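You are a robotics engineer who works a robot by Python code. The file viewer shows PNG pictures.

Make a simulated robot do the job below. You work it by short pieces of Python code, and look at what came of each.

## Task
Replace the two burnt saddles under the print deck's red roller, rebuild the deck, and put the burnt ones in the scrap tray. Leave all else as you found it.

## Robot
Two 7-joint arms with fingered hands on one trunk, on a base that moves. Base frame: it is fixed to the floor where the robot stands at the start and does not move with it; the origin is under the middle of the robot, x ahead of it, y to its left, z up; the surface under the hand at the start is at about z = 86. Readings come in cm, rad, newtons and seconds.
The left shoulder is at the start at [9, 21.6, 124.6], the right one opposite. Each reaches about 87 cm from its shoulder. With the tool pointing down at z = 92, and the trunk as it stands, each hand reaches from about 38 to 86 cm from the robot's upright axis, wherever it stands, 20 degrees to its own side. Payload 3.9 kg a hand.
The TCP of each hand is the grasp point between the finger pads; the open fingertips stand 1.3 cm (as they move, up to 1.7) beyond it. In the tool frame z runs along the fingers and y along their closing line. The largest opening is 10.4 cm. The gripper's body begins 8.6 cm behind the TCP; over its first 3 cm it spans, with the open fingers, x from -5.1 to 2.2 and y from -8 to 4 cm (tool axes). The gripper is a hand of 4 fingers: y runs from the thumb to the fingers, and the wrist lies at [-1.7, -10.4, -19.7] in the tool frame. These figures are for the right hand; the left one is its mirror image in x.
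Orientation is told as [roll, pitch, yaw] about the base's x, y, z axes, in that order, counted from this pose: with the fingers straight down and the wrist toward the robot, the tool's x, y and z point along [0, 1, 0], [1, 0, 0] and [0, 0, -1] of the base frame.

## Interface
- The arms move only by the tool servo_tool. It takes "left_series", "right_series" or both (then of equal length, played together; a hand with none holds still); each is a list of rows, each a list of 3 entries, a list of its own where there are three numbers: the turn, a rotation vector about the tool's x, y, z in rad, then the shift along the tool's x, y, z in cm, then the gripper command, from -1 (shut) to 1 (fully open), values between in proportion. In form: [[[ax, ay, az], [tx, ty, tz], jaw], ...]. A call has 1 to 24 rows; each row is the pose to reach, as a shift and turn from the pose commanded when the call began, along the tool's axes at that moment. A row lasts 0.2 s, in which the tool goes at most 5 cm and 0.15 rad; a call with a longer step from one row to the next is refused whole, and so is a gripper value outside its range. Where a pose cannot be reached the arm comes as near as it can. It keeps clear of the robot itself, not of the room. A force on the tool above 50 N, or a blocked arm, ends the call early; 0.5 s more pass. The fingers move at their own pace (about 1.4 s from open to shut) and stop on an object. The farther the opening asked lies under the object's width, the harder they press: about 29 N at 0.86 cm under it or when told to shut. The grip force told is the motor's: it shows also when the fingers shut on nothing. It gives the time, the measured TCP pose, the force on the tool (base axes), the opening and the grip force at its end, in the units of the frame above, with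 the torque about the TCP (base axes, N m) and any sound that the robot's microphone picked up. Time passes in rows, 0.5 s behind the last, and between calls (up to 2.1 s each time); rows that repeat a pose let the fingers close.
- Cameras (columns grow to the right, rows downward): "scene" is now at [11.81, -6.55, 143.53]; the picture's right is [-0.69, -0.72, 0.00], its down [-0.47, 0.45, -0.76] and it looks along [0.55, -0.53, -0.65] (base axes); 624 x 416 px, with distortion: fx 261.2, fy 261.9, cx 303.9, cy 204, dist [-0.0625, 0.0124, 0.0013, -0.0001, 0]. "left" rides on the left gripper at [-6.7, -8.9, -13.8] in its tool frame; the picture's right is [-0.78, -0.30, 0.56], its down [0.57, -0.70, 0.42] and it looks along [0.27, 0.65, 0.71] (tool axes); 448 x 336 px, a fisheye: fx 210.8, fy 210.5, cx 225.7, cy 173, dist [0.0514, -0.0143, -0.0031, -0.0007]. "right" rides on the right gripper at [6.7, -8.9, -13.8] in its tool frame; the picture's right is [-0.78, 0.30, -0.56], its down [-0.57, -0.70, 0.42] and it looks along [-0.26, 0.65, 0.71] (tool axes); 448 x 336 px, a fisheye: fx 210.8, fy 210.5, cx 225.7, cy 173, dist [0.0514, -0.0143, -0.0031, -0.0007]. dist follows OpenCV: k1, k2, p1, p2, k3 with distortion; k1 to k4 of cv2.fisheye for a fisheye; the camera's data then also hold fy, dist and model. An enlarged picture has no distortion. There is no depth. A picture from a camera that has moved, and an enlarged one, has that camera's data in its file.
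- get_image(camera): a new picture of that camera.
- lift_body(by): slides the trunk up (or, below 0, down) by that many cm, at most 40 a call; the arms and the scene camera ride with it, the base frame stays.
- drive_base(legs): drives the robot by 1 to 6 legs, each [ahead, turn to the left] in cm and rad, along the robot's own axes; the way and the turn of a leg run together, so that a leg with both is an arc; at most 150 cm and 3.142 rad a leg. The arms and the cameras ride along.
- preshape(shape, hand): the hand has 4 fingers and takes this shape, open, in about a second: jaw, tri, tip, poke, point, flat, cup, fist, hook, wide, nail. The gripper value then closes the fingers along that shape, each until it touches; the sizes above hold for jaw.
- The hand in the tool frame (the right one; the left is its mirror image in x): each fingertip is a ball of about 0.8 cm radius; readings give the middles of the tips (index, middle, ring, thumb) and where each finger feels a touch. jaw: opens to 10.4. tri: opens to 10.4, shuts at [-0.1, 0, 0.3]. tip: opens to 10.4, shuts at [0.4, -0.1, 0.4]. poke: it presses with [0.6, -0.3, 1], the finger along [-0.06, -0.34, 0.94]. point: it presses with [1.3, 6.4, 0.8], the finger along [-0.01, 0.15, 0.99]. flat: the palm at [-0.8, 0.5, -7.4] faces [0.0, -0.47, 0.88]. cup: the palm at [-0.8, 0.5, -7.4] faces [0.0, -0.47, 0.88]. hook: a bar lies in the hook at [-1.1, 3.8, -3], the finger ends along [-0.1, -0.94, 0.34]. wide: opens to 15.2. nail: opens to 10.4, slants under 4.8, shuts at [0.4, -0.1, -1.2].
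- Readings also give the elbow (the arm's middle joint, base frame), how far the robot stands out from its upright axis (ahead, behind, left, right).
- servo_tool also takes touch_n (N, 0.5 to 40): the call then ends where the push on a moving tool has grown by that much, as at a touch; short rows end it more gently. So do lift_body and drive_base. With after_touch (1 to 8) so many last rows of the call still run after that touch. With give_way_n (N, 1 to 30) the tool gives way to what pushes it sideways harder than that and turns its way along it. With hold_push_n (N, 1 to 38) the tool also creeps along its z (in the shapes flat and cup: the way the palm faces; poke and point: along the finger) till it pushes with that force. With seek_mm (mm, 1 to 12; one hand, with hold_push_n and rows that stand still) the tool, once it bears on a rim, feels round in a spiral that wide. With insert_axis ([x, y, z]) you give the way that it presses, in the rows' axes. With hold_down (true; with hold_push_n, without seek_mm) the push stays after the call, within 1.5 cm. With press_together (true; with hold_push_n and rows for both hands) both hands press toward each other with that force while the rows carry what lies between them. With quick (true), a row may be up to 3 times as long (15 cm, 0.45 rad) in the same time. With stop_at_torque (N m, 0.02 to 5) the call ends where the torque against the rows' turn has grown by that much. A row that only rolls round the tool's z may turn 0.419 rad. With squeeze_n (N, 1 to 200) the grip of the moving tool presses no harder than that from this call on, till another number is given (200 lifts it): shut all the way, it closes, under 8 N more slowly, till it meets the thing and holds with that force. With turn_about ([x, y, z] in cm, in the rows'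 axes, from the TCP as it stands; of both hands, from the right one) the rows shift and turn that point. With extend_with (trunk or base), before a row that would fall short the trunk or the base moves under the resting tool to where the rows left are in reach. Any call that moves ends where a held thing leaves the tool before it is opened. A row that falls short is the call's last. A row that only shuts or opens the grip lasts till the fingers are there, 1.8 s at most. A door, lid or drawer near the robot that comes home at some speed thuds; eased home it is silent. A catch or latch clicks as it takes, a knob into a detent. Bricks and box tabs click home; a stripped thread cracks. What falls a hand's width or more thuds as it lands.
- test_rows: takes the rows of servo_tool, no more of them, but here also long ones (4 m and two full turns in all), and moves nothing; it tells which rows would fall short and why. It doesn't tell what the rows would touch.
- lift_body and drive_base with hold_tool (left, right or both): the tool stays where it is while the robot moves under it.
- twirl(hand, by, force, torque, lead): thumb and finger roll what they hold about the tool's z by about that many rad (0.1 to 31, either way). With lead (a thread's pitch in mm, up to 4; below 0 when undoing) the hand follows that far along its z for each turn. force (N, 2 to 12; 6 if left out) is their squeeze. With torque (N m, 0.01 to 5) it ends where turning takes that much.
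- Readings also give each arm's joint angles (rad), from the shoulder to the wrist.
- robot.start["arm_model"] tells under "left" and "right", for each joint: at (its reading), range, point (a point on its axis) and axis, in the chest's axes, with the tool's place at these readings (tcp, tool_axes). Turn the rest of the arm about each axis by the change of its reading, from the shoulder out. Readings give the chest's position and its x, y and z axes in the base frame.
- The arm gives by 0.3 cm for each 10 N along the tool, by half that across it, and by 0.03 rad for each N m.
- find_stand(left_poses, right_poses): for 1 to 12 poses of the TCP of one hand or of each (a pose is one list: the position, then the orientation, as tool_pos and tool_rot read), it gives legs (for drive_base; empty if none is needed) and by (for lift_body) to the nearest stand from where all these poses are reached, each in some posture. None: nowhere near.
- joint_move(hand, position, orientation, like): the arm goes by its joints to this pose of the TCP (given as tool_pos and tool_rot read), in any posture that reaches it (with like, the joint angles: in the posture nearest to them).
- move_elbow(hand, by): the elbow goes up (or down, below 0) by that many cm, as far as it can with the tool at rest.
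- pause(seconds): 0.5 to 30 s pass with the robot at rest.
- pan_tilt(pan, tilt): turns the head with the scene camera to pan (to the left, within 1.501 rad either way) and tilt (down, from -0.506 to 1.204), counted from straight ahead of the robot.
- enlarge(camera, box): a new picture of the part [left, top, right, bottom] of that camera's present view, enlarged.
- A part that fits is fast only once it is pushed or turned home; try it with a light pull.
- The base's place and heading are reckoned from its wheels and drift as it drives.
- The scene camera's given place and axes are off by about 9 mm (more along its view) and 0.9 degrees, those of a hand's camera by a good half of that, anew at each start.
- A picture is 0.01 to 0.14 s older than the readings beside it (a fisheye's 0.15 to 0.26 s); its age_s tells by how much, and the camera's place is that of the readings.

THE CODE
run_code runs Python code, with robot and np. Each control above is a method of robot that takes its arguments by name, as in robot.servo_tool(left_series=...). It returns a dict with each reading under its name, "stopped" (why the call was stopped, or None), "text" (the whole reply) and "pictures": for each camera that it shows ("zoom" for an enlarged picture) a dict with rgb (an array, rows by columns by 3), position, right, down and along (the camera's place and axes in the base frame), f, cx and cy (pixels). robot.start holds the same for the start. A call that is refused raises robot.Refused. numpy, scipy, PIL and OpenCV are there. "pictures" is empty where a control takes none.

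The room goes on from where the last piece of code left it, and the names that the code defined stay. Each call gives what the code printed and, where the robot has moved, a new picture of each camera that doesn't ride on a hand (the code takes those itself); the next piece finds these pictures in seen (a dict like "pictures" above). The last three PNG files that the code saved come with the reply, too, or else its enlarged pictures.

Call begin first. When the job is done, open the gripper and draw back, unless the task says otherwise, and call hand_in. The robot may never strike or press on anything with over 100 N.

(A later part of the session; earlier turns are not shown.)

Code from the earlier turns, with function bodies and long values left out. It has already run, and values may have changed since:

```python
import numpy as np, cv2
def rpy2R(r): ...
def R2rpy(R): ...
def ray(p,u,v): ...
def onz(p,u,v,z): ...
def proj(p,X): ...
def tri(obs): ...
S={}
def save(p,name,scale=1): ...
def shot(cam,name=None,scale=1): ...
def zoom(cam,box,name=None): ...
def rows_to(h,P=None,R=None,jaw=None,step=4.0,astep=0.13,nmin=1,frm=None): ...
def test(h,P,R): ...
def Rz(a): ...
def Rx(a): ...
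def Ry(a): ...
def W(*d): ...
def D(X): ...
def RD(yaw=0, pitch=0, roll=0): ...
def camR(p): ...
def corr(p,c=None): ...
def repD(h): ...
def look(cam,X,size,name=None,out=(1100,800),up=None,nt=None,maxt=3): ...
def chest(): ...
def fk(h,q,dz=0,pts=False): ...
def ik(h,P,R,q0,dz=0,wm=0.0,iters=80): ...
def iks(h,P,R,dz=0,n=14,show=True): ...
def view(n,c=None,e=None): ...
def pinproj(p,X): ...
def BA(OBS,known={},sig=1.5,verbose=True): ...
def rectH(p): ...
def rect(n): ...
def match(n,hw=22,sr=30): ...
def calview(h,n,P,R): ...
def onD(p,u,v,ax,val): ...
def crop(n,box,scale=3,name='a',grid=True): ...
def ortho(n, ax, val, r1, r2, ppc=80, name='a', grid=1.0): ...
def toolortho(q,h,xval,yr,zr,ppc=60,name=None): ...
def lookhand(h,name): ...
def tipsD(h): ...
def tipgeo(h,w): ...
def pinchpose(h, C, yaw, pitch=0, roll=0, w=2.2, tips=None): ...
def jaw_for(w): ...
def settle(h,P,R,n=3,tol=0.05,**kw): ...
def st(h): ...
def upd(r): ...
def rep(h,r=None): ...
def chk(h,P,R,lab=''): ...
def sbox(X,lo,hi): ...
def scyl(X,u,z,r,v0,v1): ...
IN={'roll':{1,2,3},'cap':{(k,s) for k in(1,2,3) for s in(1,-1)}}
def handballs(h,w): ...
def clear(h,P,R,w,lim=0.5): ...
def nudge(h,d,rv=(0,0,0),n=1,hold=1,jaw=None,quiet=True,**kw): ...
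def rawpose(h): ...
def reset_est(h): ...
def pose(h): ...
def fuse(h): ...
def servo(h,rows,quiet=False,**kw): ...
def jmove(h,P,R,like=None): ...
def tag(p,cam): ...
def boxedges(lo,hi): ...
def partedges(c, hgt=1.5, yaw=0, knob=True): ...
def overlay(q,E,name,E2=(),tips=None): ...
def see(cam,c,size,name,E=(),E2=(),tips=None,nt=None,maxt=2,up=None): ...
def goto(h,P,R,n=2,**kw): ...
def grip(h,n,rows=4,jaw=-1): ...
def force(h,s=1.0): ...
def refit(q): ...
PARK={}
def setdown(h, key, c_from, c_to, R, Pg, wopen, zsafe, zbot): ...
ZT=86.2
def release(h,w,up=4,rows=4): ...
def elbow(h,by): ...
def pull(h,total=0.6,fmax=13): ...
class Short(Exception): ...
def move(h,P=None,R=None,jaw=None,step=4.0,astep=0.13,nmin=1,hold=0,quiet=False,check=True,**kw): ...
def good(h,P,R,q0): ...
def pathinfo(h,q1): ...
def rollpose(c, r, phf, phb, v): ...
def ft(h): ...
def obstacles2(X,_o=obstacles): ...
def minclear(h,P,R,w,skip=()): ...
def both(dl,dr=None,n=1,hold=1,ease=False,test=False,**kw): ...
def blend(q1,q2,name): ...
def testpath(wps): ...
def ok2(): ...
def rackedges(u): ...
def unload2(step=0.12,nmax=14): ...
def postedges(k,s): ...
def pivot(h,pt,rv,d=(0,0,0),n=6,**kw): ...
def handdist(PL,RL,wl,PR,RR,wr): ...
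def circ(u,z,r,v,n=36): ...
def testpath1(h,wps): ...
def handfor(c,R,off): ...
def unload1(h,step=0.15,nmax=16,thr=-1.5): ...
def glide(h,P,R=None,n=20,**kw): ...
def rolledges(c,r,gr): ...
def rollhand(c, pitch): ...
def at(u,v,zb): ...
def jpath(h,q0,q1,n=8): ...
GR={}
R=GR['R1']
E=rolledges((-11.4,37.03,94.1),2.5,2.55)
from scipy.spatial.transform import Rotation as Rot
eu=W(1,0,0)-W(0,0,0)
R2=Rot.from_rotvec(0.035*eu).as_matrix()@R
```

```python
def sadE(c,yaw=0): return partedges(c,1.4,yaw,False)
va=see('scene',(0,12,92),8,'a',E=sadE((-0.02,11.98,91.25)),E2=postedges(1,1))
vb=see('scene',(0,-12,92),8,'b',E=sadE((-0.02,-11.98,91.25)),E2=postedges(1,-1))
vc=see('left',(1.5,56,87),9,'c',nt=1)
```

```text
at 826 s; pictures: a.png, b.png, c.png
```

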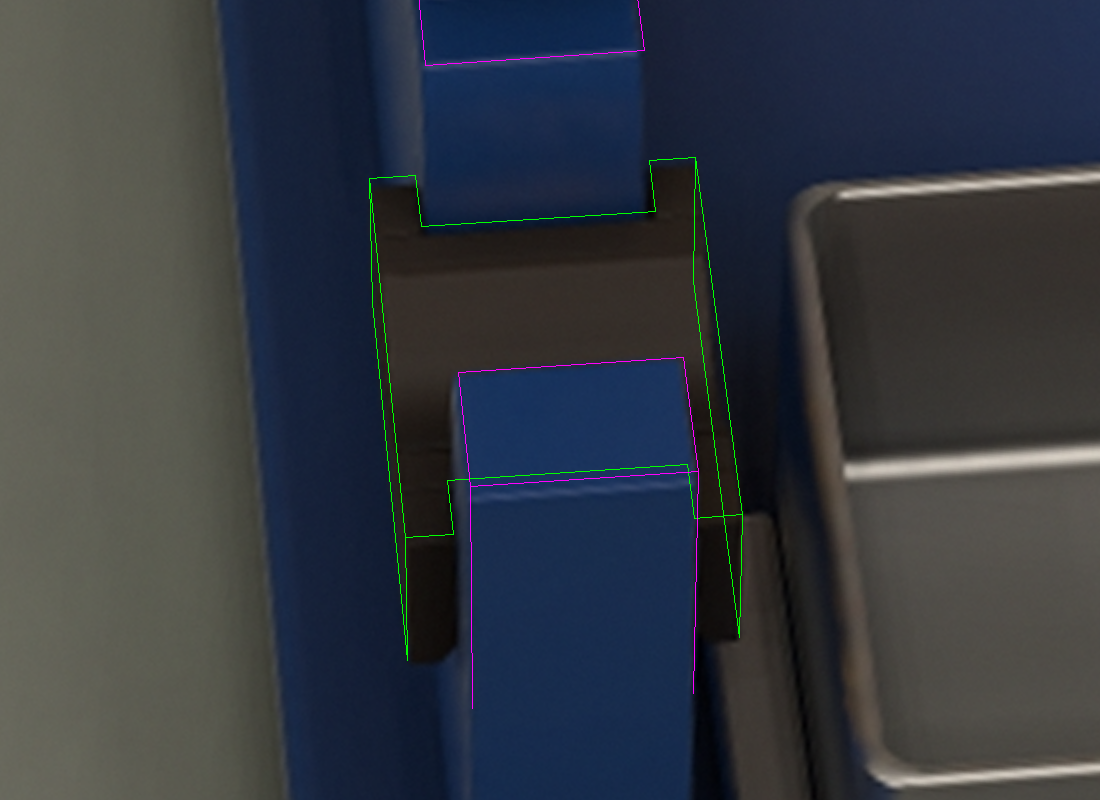

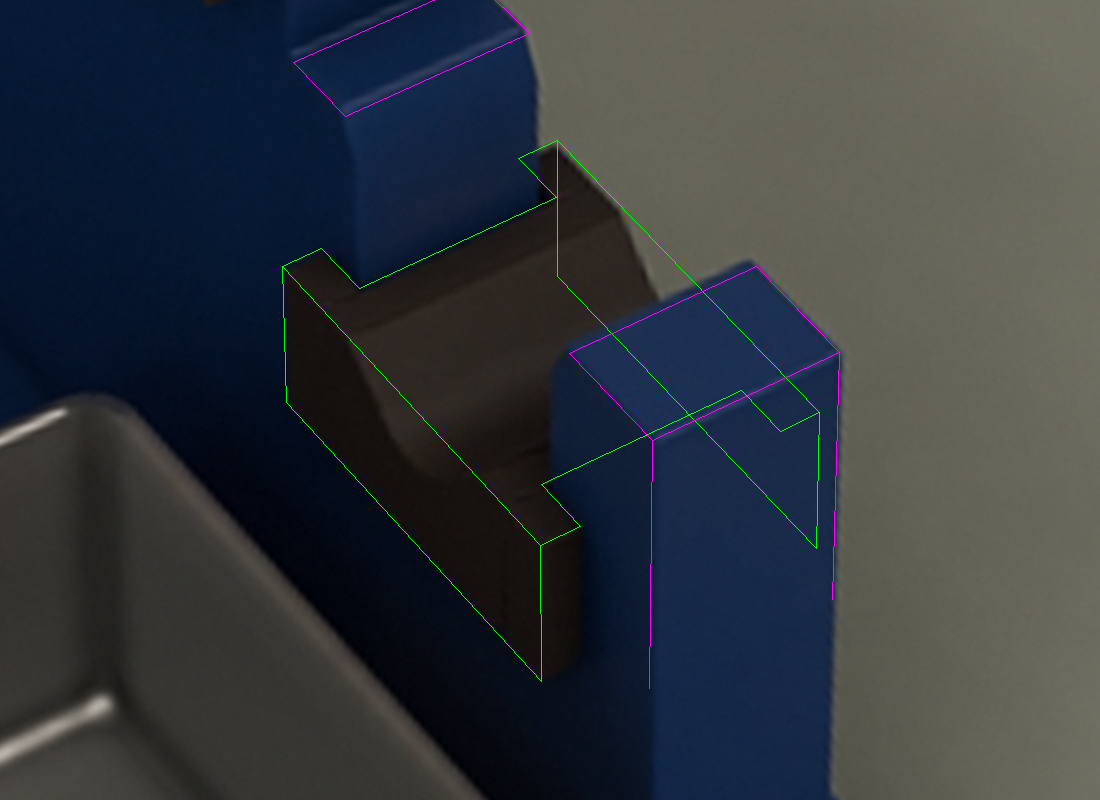

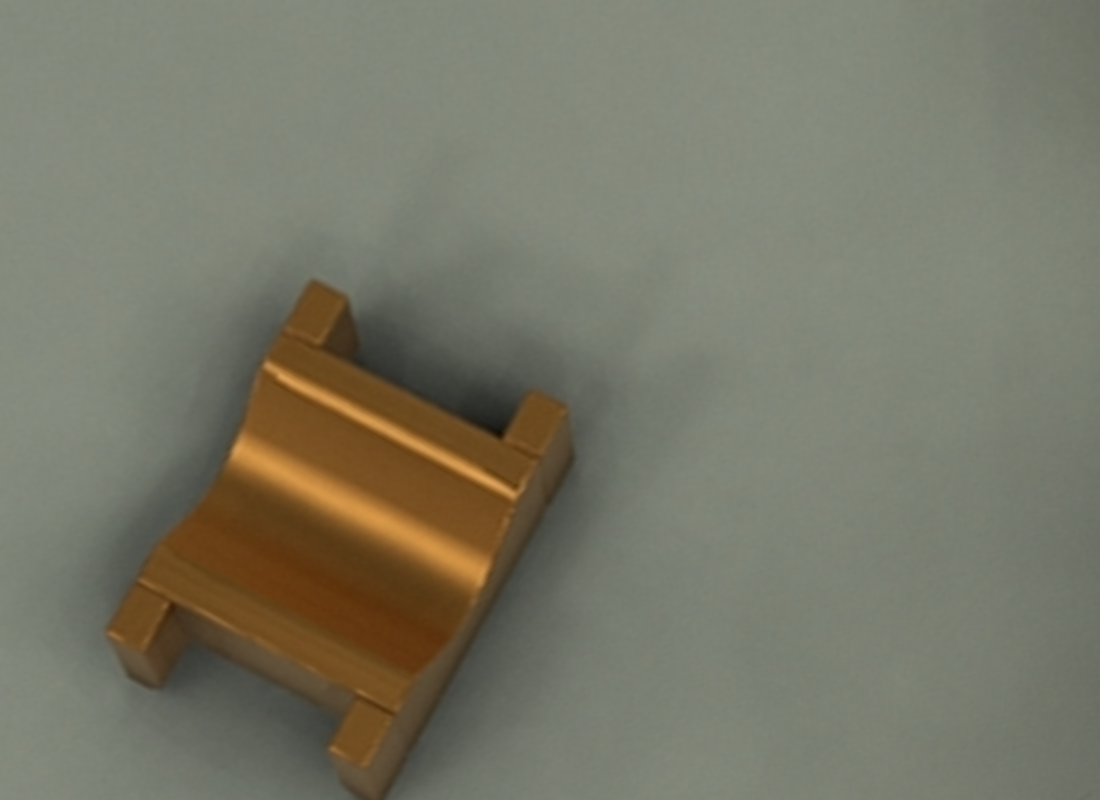

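```python
cs=[onD(vc,x,y,2,87.6) for x,y in ((314,279),(571,402),(362,768),(106,633))]
cs=np.array(cs); print(cs, cs.mean(0), [np.linalg.norm(cs[i]-cs[(i+1)%4]) for i in range(4)])
d=(cs[0]+cs[1]-cs[2]-cs[3])/2; aL=np.arctan2(d[1],d[0]); print('ang',aL)
NEWL=(cs.mean(0),aL)
for s in (1,-1):
  for pit in (-0.4,-0.55,-0.7):
    for rol in (0,-0.1):
        P,R=pinchpose('left',(-0.72,s*11.98,91.95),-np.pi/2,pit,rol,w=2.4)[:2]
        print(s,pit,rol,D(P),minclear('left',P,R,3.0), minclear('left',P,R,2.2))
```

```text
[[ 2.28 57.95 87.6 ]
 [ 1.2  55.86 87.6 ]
 [-1.79 57.5  87.6 ]
 [-0.67 59.55 87.6 ]] [ 0.25 57.72 87.6 ] [np.float64(2.3482297439883135), np.float64(3.4111056483155435), np.float64(2.3363340807463637), np.float64(3.359843589901758)]
ang -0.5004724474505651
1 -0.4 0 [-0.47 12.07 92.41] -0.008120681245685657 -0.07509258558325382
1 -0.4 -0.1 [-0.47 12.12 92.4 ] -0.16352704302591559 -0.16352704302591559
1 -0.55 0 [-0.54 12.07 92.44] 0.27955299826143376 -0.07509258558325382
1 -0.55 -0.1 [-0.54 12.12 92.43] 0.3009316882573223 -0.08355531647083869
1 -0.7 0 [-0.62 12.07 92.46] 0.27981496012949636 -0.0750925855832556
1 -0.7 -0.1 [-0.62 12.12 92.45] 0.30024552352898826 -0.08332659489472083
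-1 -0.4 0 [ -0.47 -11.89  92.41] -0.012167873534781548 -0.08886487239231
-1 -0.4 -0.1 [ -0.47 -11.84  92.4 ] -0.18113552404261357 -0.18113552404261357
-1 -0.55 0 [ -0.54 -11.89  92.44] 0.1623260884032376 -0.08886487239230467
-1 -0.55 -0.1 [ -0.54 -11.84  92.43] -0.07073298910674031 -0.09784489306655564
-1 -0.7 0 [ -0.62 -11.89  92.46] 0.15545299168488635 -0.08886487239231178
-1 -0.7 -0.1 [ -0.62 -11.84  92.45] -0.0775717489698835 -0.09783617555044222
at 826 s; pictures: none, as the robot has not moved
```

```python
for s in (1,-1):
  for pit,rol in ((-0.55,0),(-0.62,0.0),(-0.55,0.06)):
    P,R=pinchpose('left',(-0.72,s*11.98,91.95),-np.pi/2,pit,rol,w=2.4)[:2]
    print(s,pit,rol); print(clear('left',P,R,3.0,lim=0.7))
print('reach')
Rg=RD(-np.pi/2,-0.55,0)
def turn(R,a): return Rot.from_rotvec([0,0,a]).as_matrix()@R
for lab,X,Rr in (('L',(-0.5,12,92.4),Rg),('R',(-0.5,-12,92.4),Rg),('newR',(-10.45,-14.7,87.4),turn(Rg,0.435)),('newL',(0.25,57.7,87.4),turn(Rg,-0.5)),('newL2',(0.25,57.7,87.4),turn(Rg,np.pi-0.5)),
     ('park',(20,42,87.4),turn(Rg,0.8)),('park0',(20,42,87.4),Rg),('tray',(37,46,89),turn(Rg,0.4))):
    print(lab); iks('left',W(*X),Rr)
print(S['left_joint angles'])
```

```text
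1 -0.55 0
  clear [(0.28, 'pan', 'index'), (0.32, 'saddle1+1', 'thumb'), (0.68, 'frame p1+1', 'mid')]
None
1 -0.62 0.0
  clear [(0.28, 'pan', 'index'), (0.32, 'saddle1+1', 'thumb'), (0.64, 'frame p1+1', 'mid')]
None
1 -0.55 0.06
  clear [(0.14, 'pan', 'index'), (0.31, 'saddle1+1', 'thumb'), (0.68, 'frame p1+1', 'mid')]
None
-1 -0.55 0
  clear [(0.16, 'pan', 'thumb'), (0.32, 'saddle1-1', 'index'), (0.68, 'frame p1-1', 'mid')]
None
-1 -0.62 0.0
  clear [(0.16, 'pan', 'thumb'), (0.32, 'saddle1-1', 'index'), (0.64, 'frame p1-1', 'mid')]
None
-1 -0.55 0.06
  clear [(0.3, 'pan', 'thumb'), (0.31, 'saddle1-1', 'index'), (0.68, 'frame p1-1', 'mid')]
None
reach
L
   [ 0.78  0.62 -0.82  1.68 -2.11  0.91  2.3 ] margin 0.70 elbow [-26.7   51.77 106.15]
   [ 0.99  0.78 -1.27  1.99  0.73 -0.74 -0.19] margin 0.52 elbow [-24.65  53.97 111.94]
   [ 2.02  0.6  -2.15  1.72 -2.41  0.09 -2.46] margin 0.41 elbow [-20.95  41.46 136.25]
R
   [ 1.32  0.05 -1.43  1.29  0.72 -0.73  0.03] margin 0.45 elbow [-20.31  31.6  113.58]
newR
   [ 1.2  -0.22 -1.56  1.23  0.31 -1.14  0.68] margin 0.18 elbow [-24.7   25.66 109.26]
   [ 1.9  -0.3  -1.83  0.98 -2.05  0.78 -2.37] margin 0.11 elbow [-25.19  19.11 124.6 ]
newL
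   [ 0.69  1.22 -1.04  0.92 -0.69  1.39  0.37] margin 0.62 elbow [-34.8   64.01 114.61]
   [ 0.43  0.98 -0.17  1.25  1.81 -1.61 -2.27] margin 0.40 elbow [-36.44  61.98 107.97]
   [ 1.6   1.07 -2.5   0.97 -2.84 -1.28 -2.98] margin 0.02 elbow [-25.45  57.65 127.17]
newL2
   [ 1.46  0.97 -1.88  1.16 -1.92  1.51 -1.71] margin 0.49 elbow [-23.22  55.3  124.16]
   [ 0.58 -0.01  0.23  1.17 -0.91 -1.7   0.69] margin 0.31 elbow [-30.15  38.11  98.51]
   [ 0.77  0.88 -0.98  1.45  0.54 -1.92  1.45] margin 0.09 elbow [-29.08  57.67 109.47]
   [ 1.85 -0.1   2.53  1.39  0.3   0.7  -2.41] margin 0.04 elbow [-19.86  28.13 125.9 ]
park
   [ 1.05  0.88 -1.35  1.3   0.73 -0.53  0.14] margin 1.21 elbow [-24.96  55.77 114.38]
   [ 0.71  0.58 -0.63  1.25  0.55 -0.81 -0.36] margin 0.98 elbow [-27.66  51.29 104.6 ]
   [ 0.91  0.77 -0.84  0.97 -2.07  0.63  2.49] margin 0.51 elbow [-25.36  54.45 111.16]
   [ 0.67  0.07  0.06  1.17  0.15 -0.99 -0.89] margin 0.47 elbow [-27.98  39.42 100.31]
park0
   [ 0.89  0.53 -0.37  0.85  1.39 -1.12 -1.78] margin 0.81 elbow [-23.79  49.46 108.71]
   [ 1.06  0.11  0.74  0.68  0.36 -1.39 -2.09] margin 0.51 elbow [-21.04  39.66 109.57]
   [1.37 0.07 2.16 0.78 2.37 1.34 0.42] margin 0.41 elbow [-19.16  37.4  114.43]
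   [ 1.04  0.63 -1.03  0.4  -0.89  0.99  0.87] margin 0.36 elbow [-22.4   49.83 111.85]
   [ 1.5   0.56 -2.36  0.48 -2.74 -0.9  -2.32] margin 0.12 elbow [-18.81  45.49 120.76]
tray
[1.112, 1.953, -1.15, 2.054, 1.588, -0.698, 0.394]
at 826 s; pictures: none, as the robot has not moved
```

```python
Pg,Rg=pinchpose('left',(-0.7,11.98,91.92),-np.pi/2,-0.55,0,w=2.4)[:2]
try:
    move('left',W(-2,35,106),RD(-1.0,-0.4,0)); print(S['left_joint angles'])
    move('left',Pg+W(-1,0,8)-W(0,0,0),Rg,jaw=jaw_for(3.1)); print(S['left_joint angles'])
    goto('left',Pg+np.array([0,0,3.2]),Rg); st('left')
except Exception as e: print('ERR',e)
E=sadE((-0.02,11.98,91.25))
va=see('scene',(0,12,93),10,'a',E=E,E2=postedges(1,1),tips='left')
vb=see('left',(0,12,93),10,'b',E=E,E2=postedges(1,1),tips='left',nt=1)
```

```text
left t 827.9 D [ -1.86  35.03 105.88] F [-0.72 -0.81  0.3 ] w 2.84 gf 0.1 touch None stop None
[1.03, 1.688, -1.114, 2.386, 1.196, -0.476, 0.101]
left t 829.6 D [ -1.59  12.01 100.41] F [0.87 0.64 0.3 ] w 2.84 gf 0.1 touch None stop None
[1.154, 0.916, -1.314, 2.152, 0.634, -0.752, 0.22]
left t 830.9 index [-0.69  9.63 94.96] thumb [-0.78 14.36 94.99] w 2.84 gf 0.0 F [-0.22  0.05 -0.1 ] touch None stop None
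at 831 s; pictures: scene, a.png, b.png
```

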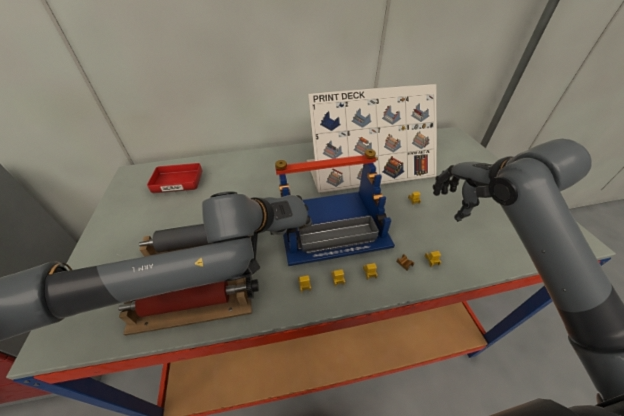

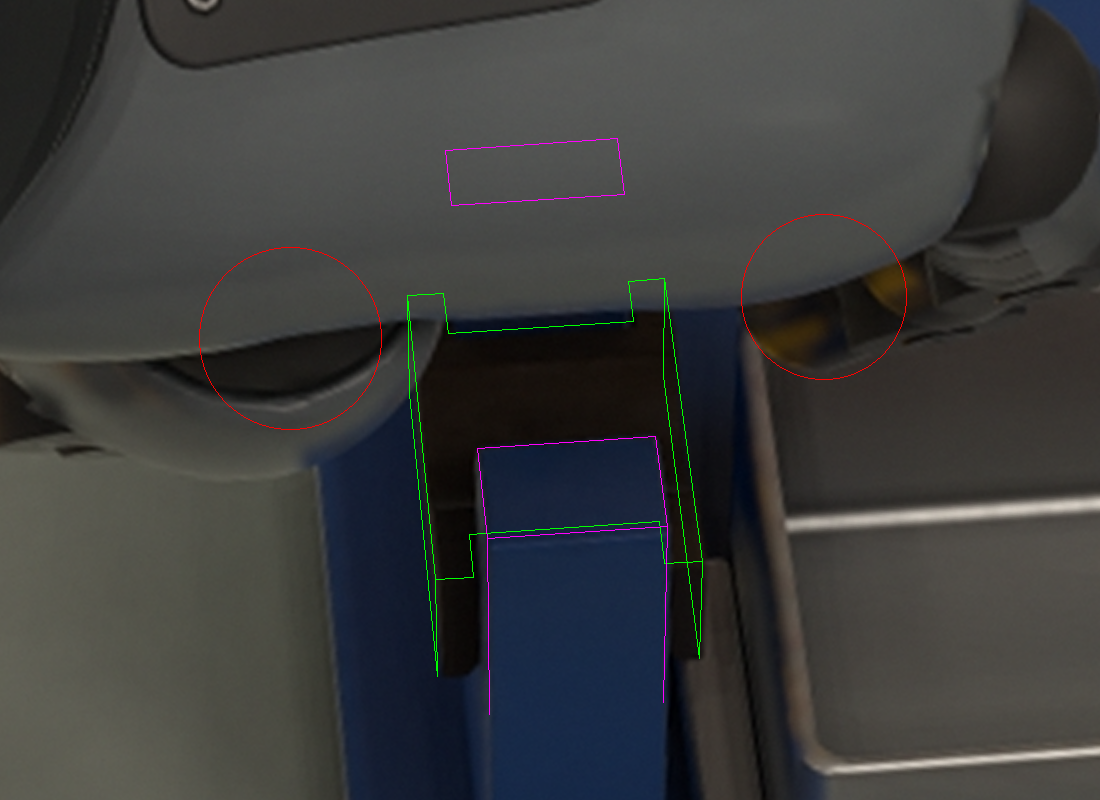

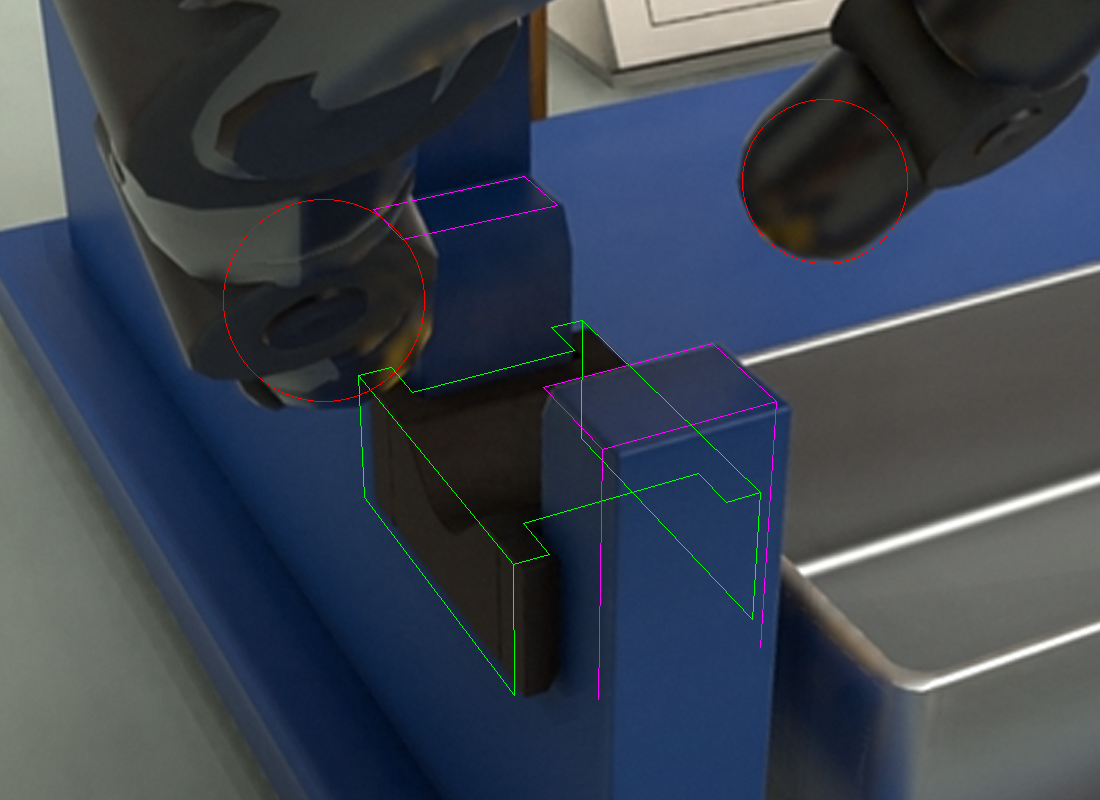

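```python
dv=lambda u,v,z: W(u,v,z)-W(0,0,0)
Pg2=Pg+dv(0.08,-0.08,0.1)
glide('left',Pg2,Rg,n=12,touch_n=2.5); st('left'); print(S['stopped'])
va=see('scene',(0,12,92),8,'a',E=E,E2=postedges(1,1),tips='left')
vb=see('left',(0,12,92),8,'b',E=E,E2=postedges(1,1),tips='left',nt=1)
```

```text
[-0.42 11.99 92.51] [0.71 1.22 0.4 ] [-0.03 -0.03  0.  ] 2.84 0.1 
left t 833.7 index [-0.61  9.56 91.85] thumb [-0.7  14.29 91.87] w 2.84 gf 0.1 F [0.71 1.22 0.4 ] touch None stop None
None
at 834 s; pictures: scene, a.png, b.png
```

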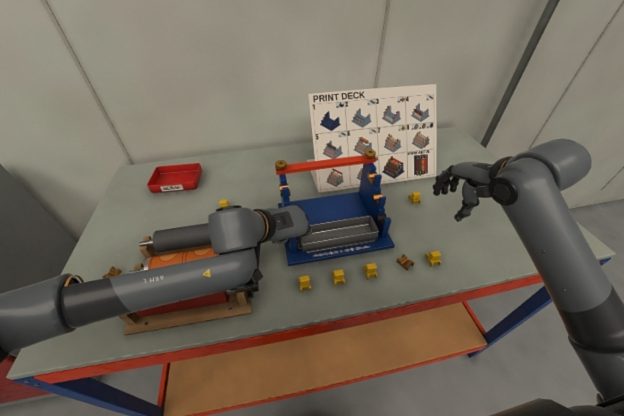

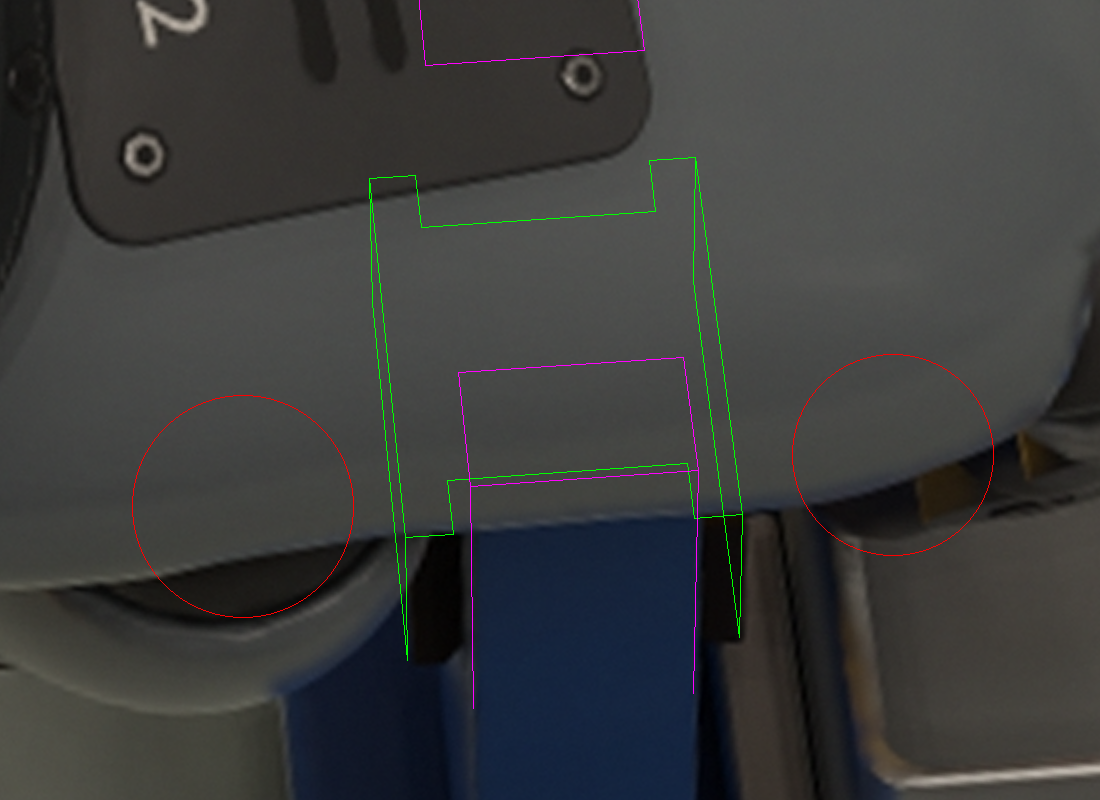

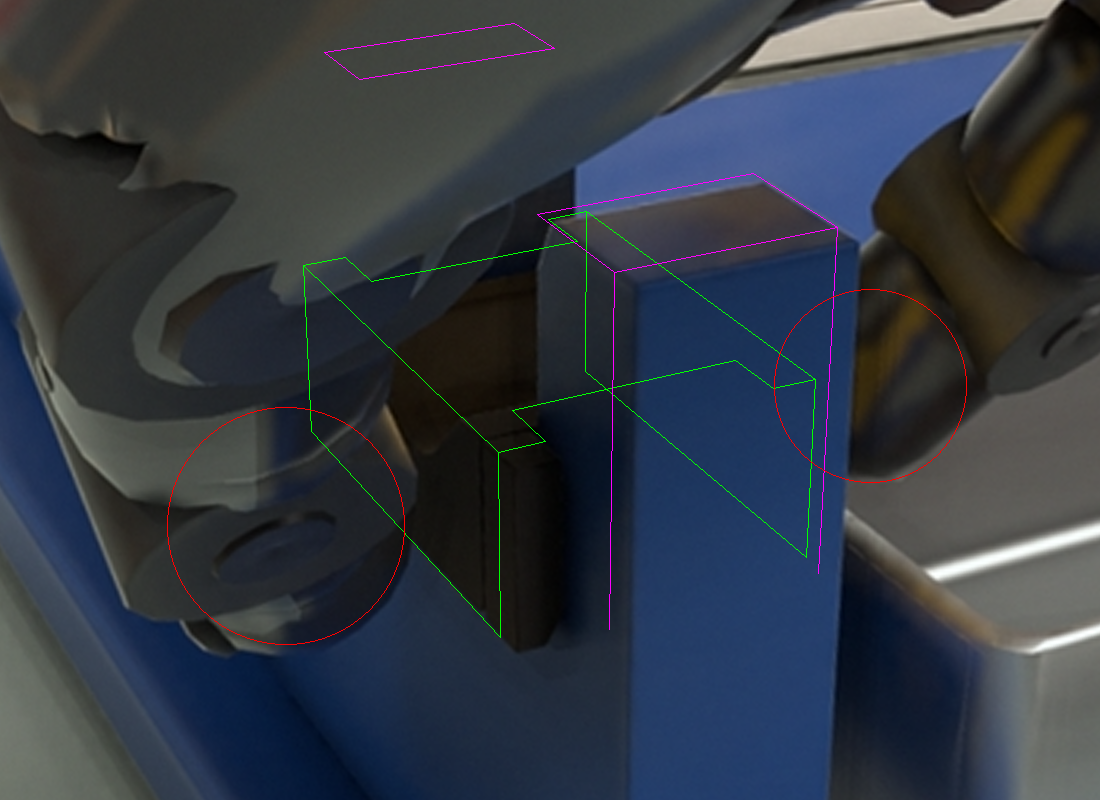

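```python
grip('left',10,rows=6)
SG={'L':pose('left')}
for i in range(6):
    nudge('left',(0,0,0.15),n=1,hold=2); F,T=ft('left'); print(D(rawpose('left')[0]),F,S['left_grip_width'],S['left_grip_force'])
    if F[2]<-9: break
vb=see('left',(0,12,92.5),8,'b',E=E,E2=postedges(1,1),tips='left',nt=1)
```

```text
left t 835.9 index [-0.58 10.08 91.82] thumb [-0.42 13.89 92.1 ] w 1.77 gf 10.0 F [-1.29  0.18  0.6 ] touch [[-1.15, 1.76, 1.2], None, None, [-0.08, -1.18, 0.3]] stop None
[-0.43 12.01 92.65] [-1.5  -0.19 -0.6 ] 1.77 10.1
[-0.4  12.06 92.85] [-1.24  0.4  -1.9 ] 1.76 9.6
[-0.35 11.92 92.86] [ 0.18  0.88 -0.5 ] 1.79 10.1
[-0.32 12.02 93.1 ] [-0.15  0.58 -1.5 ] 1.85 10.3
[-0.48 12.04 93.32] [-0.22  0.05 -1.1 ] 1.85 10.5
[-0.4  12.06 93.5 ] [-0.55 -0.25 -1.5 ] 1.85 10.0
at 840 s; pictures: scene, b.png
```

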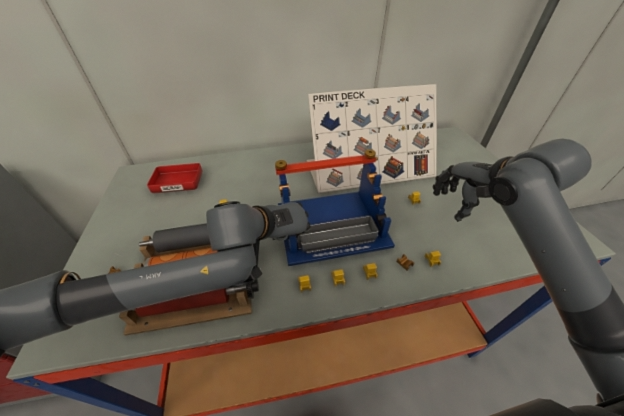

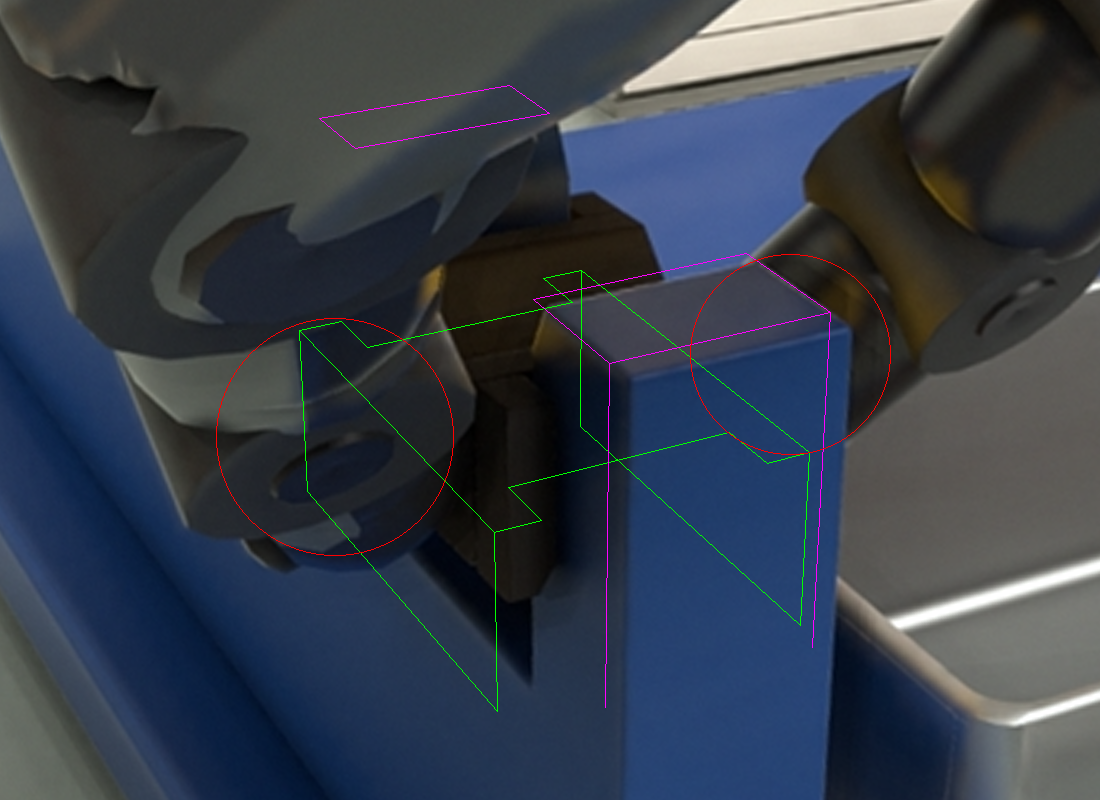

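```python
nudge('left',(0,0,2.6),n=10,hold=1,touch_n=5); st('left')
nudge('left',(-0.5,0,1.2),n=4,hold=1); st('left')
d=D(pose('left')[0])-D(SG['L'][0]); print(d)
Eh=sadE(np.array((-0.02,11.98,91.25))+d)
vb=see('left',np.array((0,12,92))+d,8,'b',E=Eh,E2=postedges(1,1),tips='left',nt=1)
```

```text
left t 842.6 index [-0.65 10.28 95.42] thumb [-0.41 13.76 95.55] w 1.85 gf 10.2 F [ 0.19  0.05 -1.2 ] touch [[-0.77, 1.02, 0.44], None, None, [-0.12, -1.12, 0.31]] stop None
left t 843.8 index [-1.16 10.29 96.65] thumb [-0.92 13.77 96.78] w 1.85 gf 10.4 F [ 0.83 -0.4  -1.  ] touch [[-0.66, 1.15, 0.4], None, None, [-0.09, -1.18, 0.29]] stop None
[-0.5   0.02  4.74]
at 844 s; pictures: scene, b.png
```

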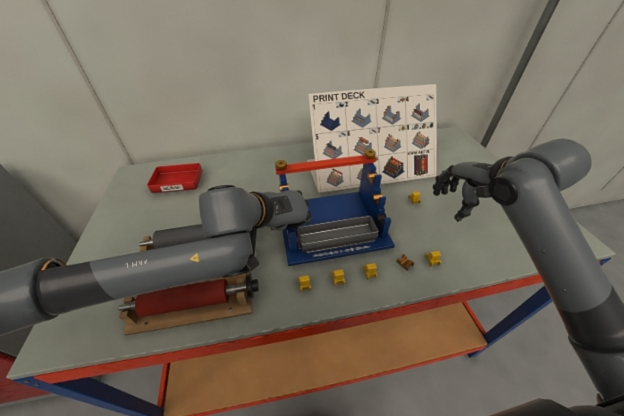

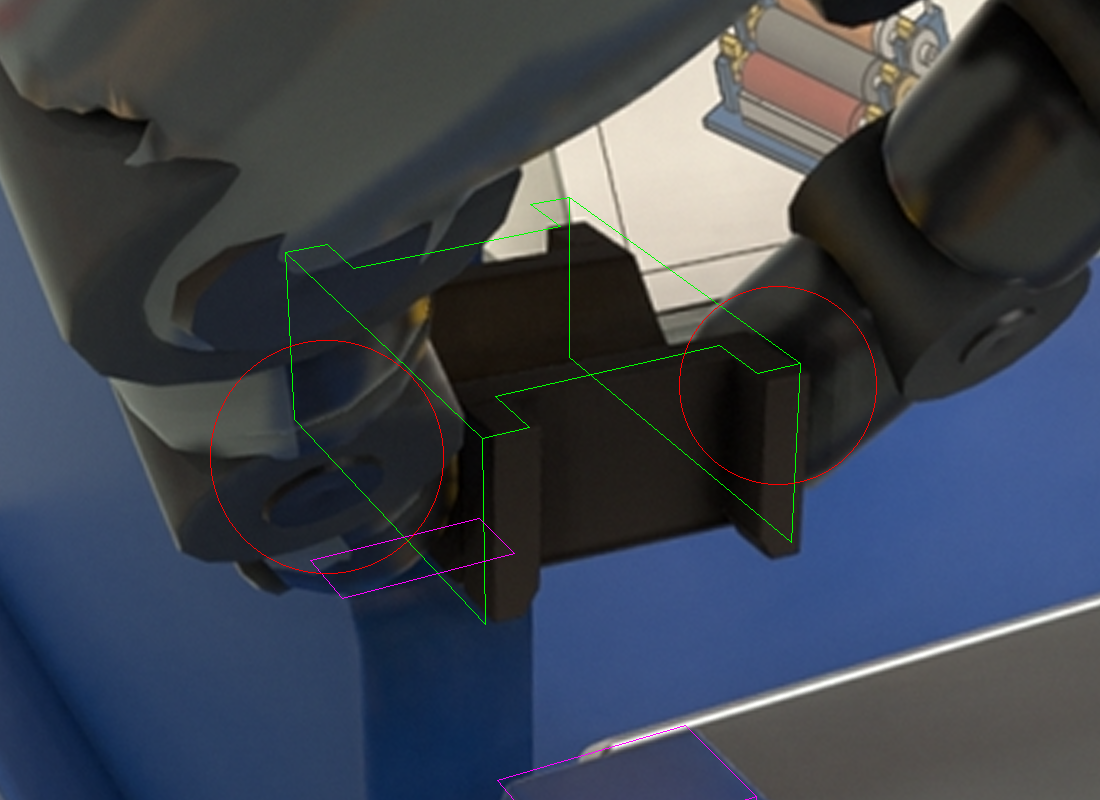

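```python
vt=see('scene',(32,46,87),36,'a')
for X in ((24,40,87.4),(24,47,87.4),(22,55,87.4),(14,60,87.4)):
  for a in (0.5,0.9):
    print(X,a); iks('left',W(*X),turn(Rg,a))
```

```text
(24, 40, 87.4) 0.5
   [ 0.81  0.51 -0.59  1.04  0.83 -0.65 -0.69] margin 0.91 elbow [-25.34  49.05 105.83]
   [ 1.3   0.77 -1.9   0.9   0.04  0.1   1.18] margin 0.66 elbow [-21.54  51.86 117.7 ]
   [ 1.03  0.69 -1.13  0.69 -1.25  0.39  1.84] margin 0.65 elbow [-23.09  51.46 111.88]
   [ 1.37 -0.21  2.04  0.98  2.74  0.87  0.86] margin 0.12 elbow [-21.    30.02 112.79]
   [ 1.64  0.51 -2.48  0.74 -2.5  -0.24 -1.94] margin 0.09 elbow [-18.25  43.24 124.1 ]
(24, 40, 87.4) 0.9
   [ 0.82  0.44 -0.69  1.    0.24 -0.72  0.09] margin 0.84 elbow [-25.05  46.83 104.99]
   [ 0.88  0.51 -0.5   0.85 -2.63  0.67  2.82] margin 0.19 elbow [-23.88  48.77 107.84]
   [ 1.45  0.66 -1.9   0.77 -1.87  0.32 -2.89] margin 0.11 elbow [-19.4   47.71 120.82]
   [ 1.08 -0.33  1.38  1.05  2.78  0.65  1.62] margin 0.07 elbow [-24.53  28.65 106.94]
(24, 47, 87.4) 0.5
   [ 0.8   0.54 -0.44  0.97  0.98 -0.69 -0.96] margin 0.93 elbow [-25.61  50.26 106.27]
   [ 1.19  0.82 -1.75  0.76 -0.1   0.27  1.18] margin 0.72 elbow [-22.99  53.68 115.84]
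   [ 1.08  0.78 -1.43  0.65 -0.58  0.36  1.41] margin 0.62 elbow [-23.54  53.37 113.49]
   [ 0.96  0.7  -0.98  0.58 -1.11  0.49  1.55] margin 0.54 elbow [-24.05  52.4  110.9 ]
   [ 1.35 -0.04  2.11  0.89  2.67  0.92  0.79] margin 0.19 elbow [-19.72  34.79 113.23]
   [ 1.56  0.6  -2.43  0.64 -2.57 -0.36 -1.97] margin 0.13 elbow [-18.91  46.31 122.56]
(24, 47, 87.4) 0.9
   [ 0.93  0.72 -1.07  1.04  0.5  -0.55  0.26] margin 1.00 elbow [-24.85  52.89 109.92]
   [ 0.77  0.47 -0.53  0.99  0.33 -0.68 -0.14] margin 0.88 elbow [-25.98  48.45 104.63]
   [ 0.91  0.66 -0.64  0.77 -2.32  0.56  2.68] margin 0.32 elbow [-24.37  52.05 109.87]
   [ 1.19 -0.23  1.67  1.01  2.8   0.67  1.35] margin 0.06 elbow [-22.4   30.85 109.09]
(22, 55, 87.4) 0.5
   [ 0.74  0.6  -0.25  0.94  1.09 -0.79 -1.21] margin 0.90 elbow [-26.93  52.39 106.19]
   [ 0.99  0.86 -1.3   0.61 -0.53  0.48  1.24] margin 0.58 elbow [-25.62  55.92 112.74]
   [ 0.89  0.77 -0.84  0.54 -1.03  0.59  1.35] margin 0.50 elbow [-25.82  54.72 110.43]
   [1.33 0.12 2.18 0.86 2.62 1.02 0.71] margin 0.24 elbow [-19.36  39.32 113.52]
   [ 1.49  0.73 -2.37  0.6  -2.6  -0.48 -2.05] margin 0.19 elbow [-20.34  50.28 121.86]
(22, 55, 87.4) 0.9
   [ 0.97  0.93 -1.28  1.1   0.64 -0.39  0.32] margin 1.06 elbow [-26.67  57.47 113.37]
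   [ 0.78  0.79 -0.83  1.08  0.61 -0.55 -0.03] margin 1.05 elbow [-27.85  55.77 108.46]
   [ 0.68  0.53 -0.34  1.04  0.45 -0.7  -0.4 ] margin 0.93 elbow [-28.07  50.95 103.73]
   [ 0.88  0.84 -0.8   0.77 -1.94  0.46  2.47] margin 0.53 elbow [-26.47  56.18 111.38]
   [ 1.25 -0.11  1.89  1.04  2.82  0.75  1.1 ] margin 0.05 elbow [-20.93  33.54 110.67]
(14, 60, 87.4) 0.5
   [ 0.43  0.76 -0.15  1.33  1.15 -0.84 -1.14] margin 1.17 elbow [-35.16  58.02 103.47]
   [ 0.83  1.22 -1.31  1.08 -0.37  0.35  1.13] margin 1.04 elbow [-32.93  63.36 115.73]
   [ 0.59  1.06 -0.72  0.97 -1.05  0.55  1.44] margin 0.93 elbow [-34.1   62.09 110.33]
   [1.44 0.09 2.33 1.26 2.61 1.25 0.47] margin 0.24 elbow [-18.67  37.3  116.09]
(14, 60, 87.4) 0.9
   [ 0.78  1.23 -1.22  1.43  0.45 -0.36  0.52] margin 1.08 elbow [-33.76  63.74 115.35]
   [ 0.38  0.66 -0.21  1.42  0.51 -0.78 -0.43] margin 1.07 elbow [-35.98  55.84 100.9 ]
   [ 0.43  0.84 -0.18  1.16 -2.21  0.66  2.36] margin 0.64 elbow [-35.49  59.42 104.84]
   [ 1.59  1.12 -2.23  1.19 -2.3   0.05 -2.41] margin 0.33 elbow [-26.    58.21 127.47]
at 844 s; pictures: a.png
```

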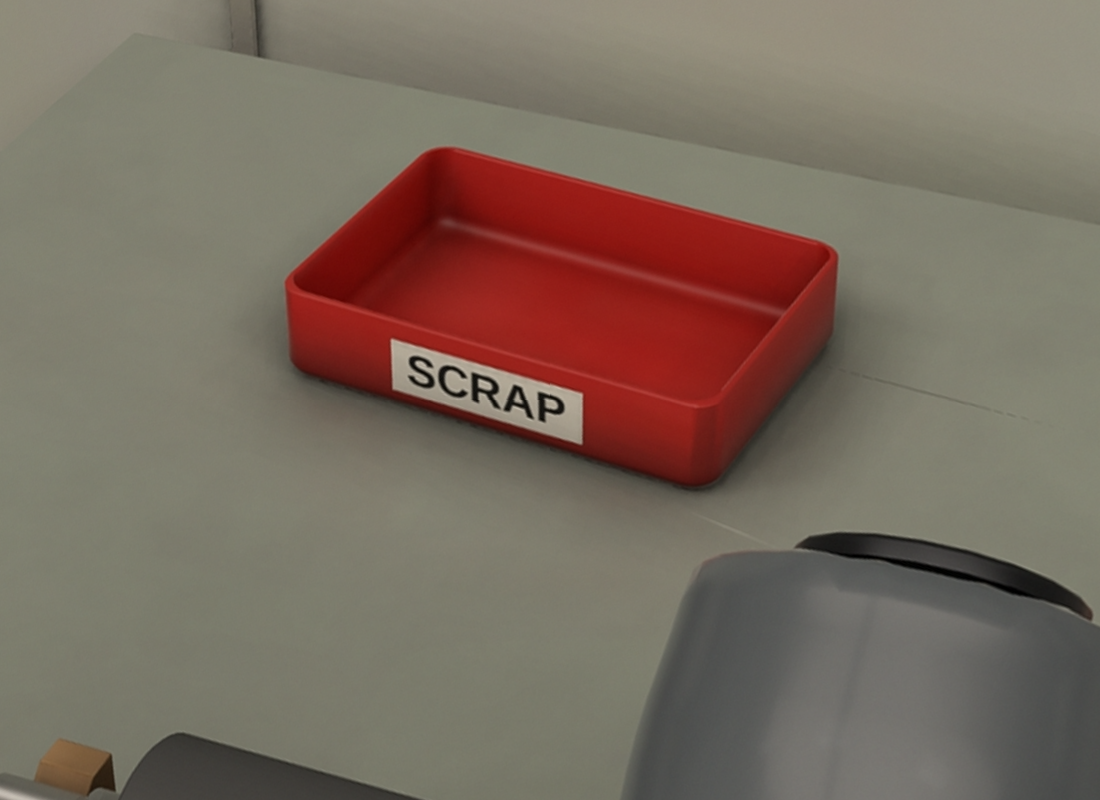

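```python
TR=[onD(vt,*p,2,ZT) for p in ((290,368),(705,492),(835,335))]; print(TR)
def park_sad(c_from,c_to,a,Pg,Rg_,key):
    off=Pg-W(*c_from); Rt=turn(Rg_,a); Pt=W(*c_to)+Rot.from_rotvec([0,0,a]).apply(off)
    move('left',Pt+dv(-3,0,16),Rt); print(S['left_joint angles'])
    move('left',Pt+dv(0,0,3),Rt)
    glide('left',Pt+dv(0,0,0.9),Rt,n=6,touch_n=2.5)
    nudge('left',(0,0,-1.2),n=12,hold=0,touch_n=1.8); st('left')
    PARK[key]=(c_to,a,pose('left'))
Pn,Rn=pose('left')
nudge('left',(-3,0,9),n=5)
move('left',W(-2,36,106),turn(Rg,0.4)); print(S['left_joint angles'])
park_sad((-0.02,11.98,91.25),(22,57,ZT),0.7,SG['L'][0],SG['L'][1],'burntL')
vb=see('left',(22,57,87),9,'b',E=sadE((22,57,ZT),0.7),tips='left',nt=1)
```

```text
[array([31.49, 55.27, 86.2 ]), array([30.19, 39.93, 86.2 ]), array([40.42, 38.9 , 86.2 ])]
left t 847.1 D [ -2.11  36.17 105.94] F [ 0.52 -0.79  0.8 ] w 1.85 gf 9.1 touch [[-0.78, 1.12, 0.46], None, None, [-0.13, -1.22, 0.35]] stop None
[0.934, 1.676, -1.082, 2.454, 0.757, -0.621, 0.339]
left t 849.2 D [ 18.6   56.7  103.43] F [ 0.35 -0.94 -0.8 ] w 1.85 gf 10.3 touch [[-0.69, 1.08, 0.37], None, None, [-0.1, -1.28, 0.25]] stop None
[1.14, 1.314, -1.218, 1.496, 1.257, -0.527, -0.23]
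left t 850.5 D [21.75 56.67 90.4 ] F [ 0.05 -0.19 -1.6 ] w 1.93 gf 9.7 touch [[-0.72, 1.11, 0.36], None, None, [-0.1, -1.19, 0.28]] stop None
[21.75 56.75 88.35] [-0.37  0.21 -0.5 ] [ 0.01  0.01 -0.03] 1.98 10.3 
left t 855.0 D [21.79 56.63 87.5 ] F [-0.06 -0.95  0.5 ] w 1.99 gf 10.0 touch [[-0.81, 1.17, 0.5], None, None, [-0.14, -1.24, 0.26]] stop stopped in row 11 (left hand): the force on the tool changed by as much as was asked; the commanded pose now lies on the row's line, as far along as the tool got
left t 855.0 index [22.7  55.15 86.9 ] thumb [20.59 57.98 87.21] w 1.99 gf 10.0 F [-0.06 -0.95  0.5 ] touch [[-0.81, 1.17, 0.5], None, None, [-0.14, -1.24, 0.26]] stop stopped in row 11 (left hand): the force on the tool changed by as much as was asked; the commanded pose now lies on the row's line, as far along as the tool got
at 855 s; pictures: scene, b.png
```

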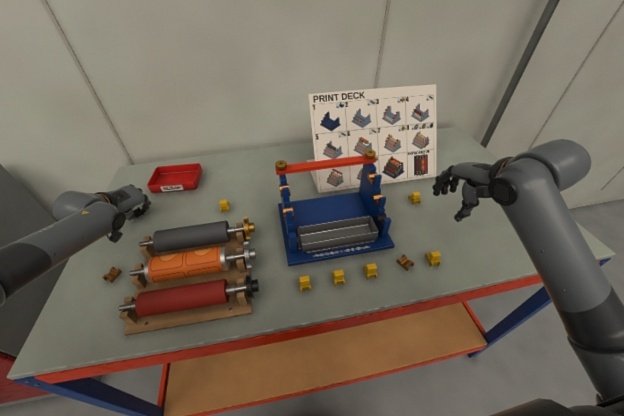

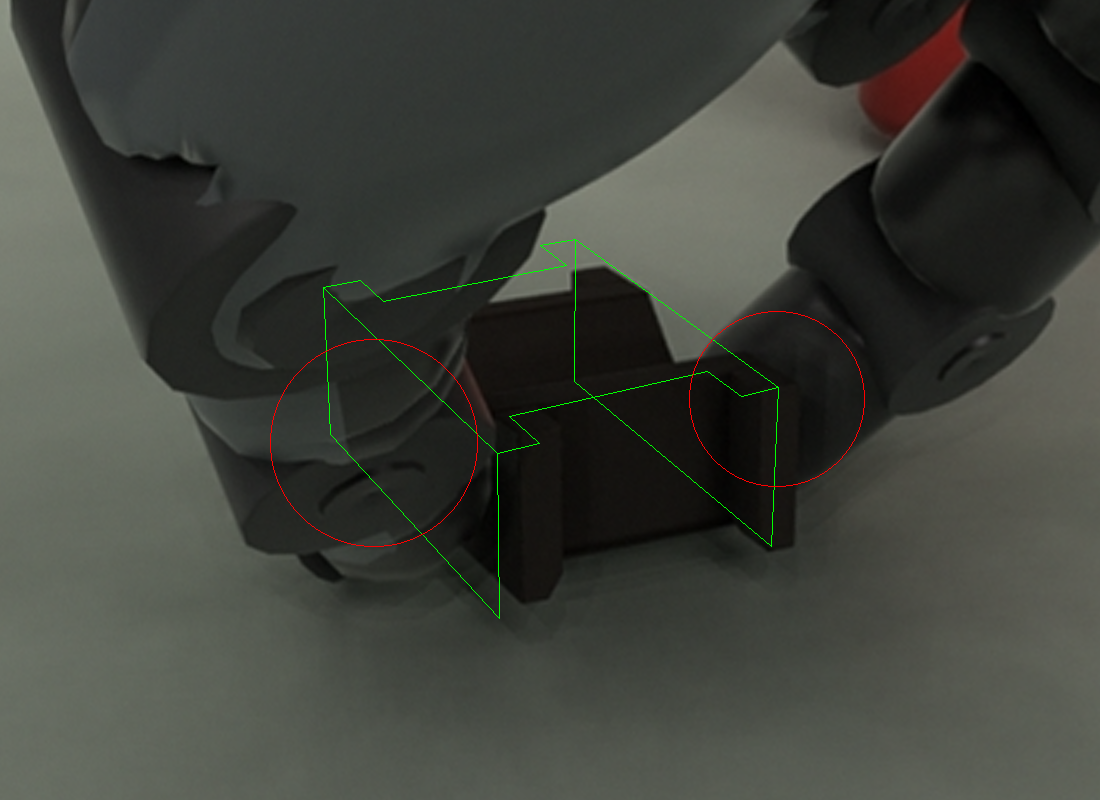

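```python
release('left',3.2,up=4); robot.pause(seconds=0.5); reset_est('left')
vb=see('left',(22,57,87),9,'b',E=sadE((22,57,ZT),0.7),tips='left',nt=1)
def sadgrasp(c,a,off=-0.85,h=0.88,pit=-0.55,rol=0.0):
    P0,R0=pinchpose('left',(off,0,h),-np.pi/2,pit,rol,w=2.4)[:2]
    o=P0-W(0,0,0); return W(*c)+Rot.from_rotvec([0,0,a]).apply(o), turn(R0,a)
cL=(NEWL[0][0],NEWL[0][1],ZT)
Pn,Rn=sadgrasp(cL,aL)
nudge('left',(-2,0,6),n=3)
try:
    move('left',Pn+dv(2,2,10),Rn); print(S['left_joint angles'])
    move('left',Pn+dv(0,0,3),Rn); goto('left',Pn+dv(0,0,2.2),Rn);  print(S['left_joint angles']); st('left')
    va=see('left',(cL[0],cL[1],87.5),9,'a',E=sadE(cL,aL),tips='left',nt=1)
except Exception as e: print('ERR',e)
```

```text
left t 856.9 index [23.17 54.76 87.08] thumb [20.05 58.51 87.05] w 3.2 gf 0.0 F [ 0.5  -1.11  3.5 ] touch [None, None, None, [-0.39, -2.72, 1.32]] stop None
left t 862.6 D [ 1.63 60.03 97.65] F [-0.27  0.65  0.  ] w 3.38 gf 0.0 touch None stop None
[0.773, 1.368, -0.726, 1.175, 2.421, -1.454, -2.199]
left t 863.5 D [-0.25 58.12 90.54] F [-0.46 -0.22  0.6 ] w 3.38 gf 0.1 touch None stop None
[0.648, 1.326, -0.759, 1.234, 2.419, -1.326, -2.293]
left t 864.2 index [-1.59 56.15 89.27] thumb [ 0.76 60.42 89.26] w 3.38 gf 0.1 F [-0.36 -0.2   0.2 ] touch None stop None
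at 864 s; pictures: scene, b.png, a.png
```

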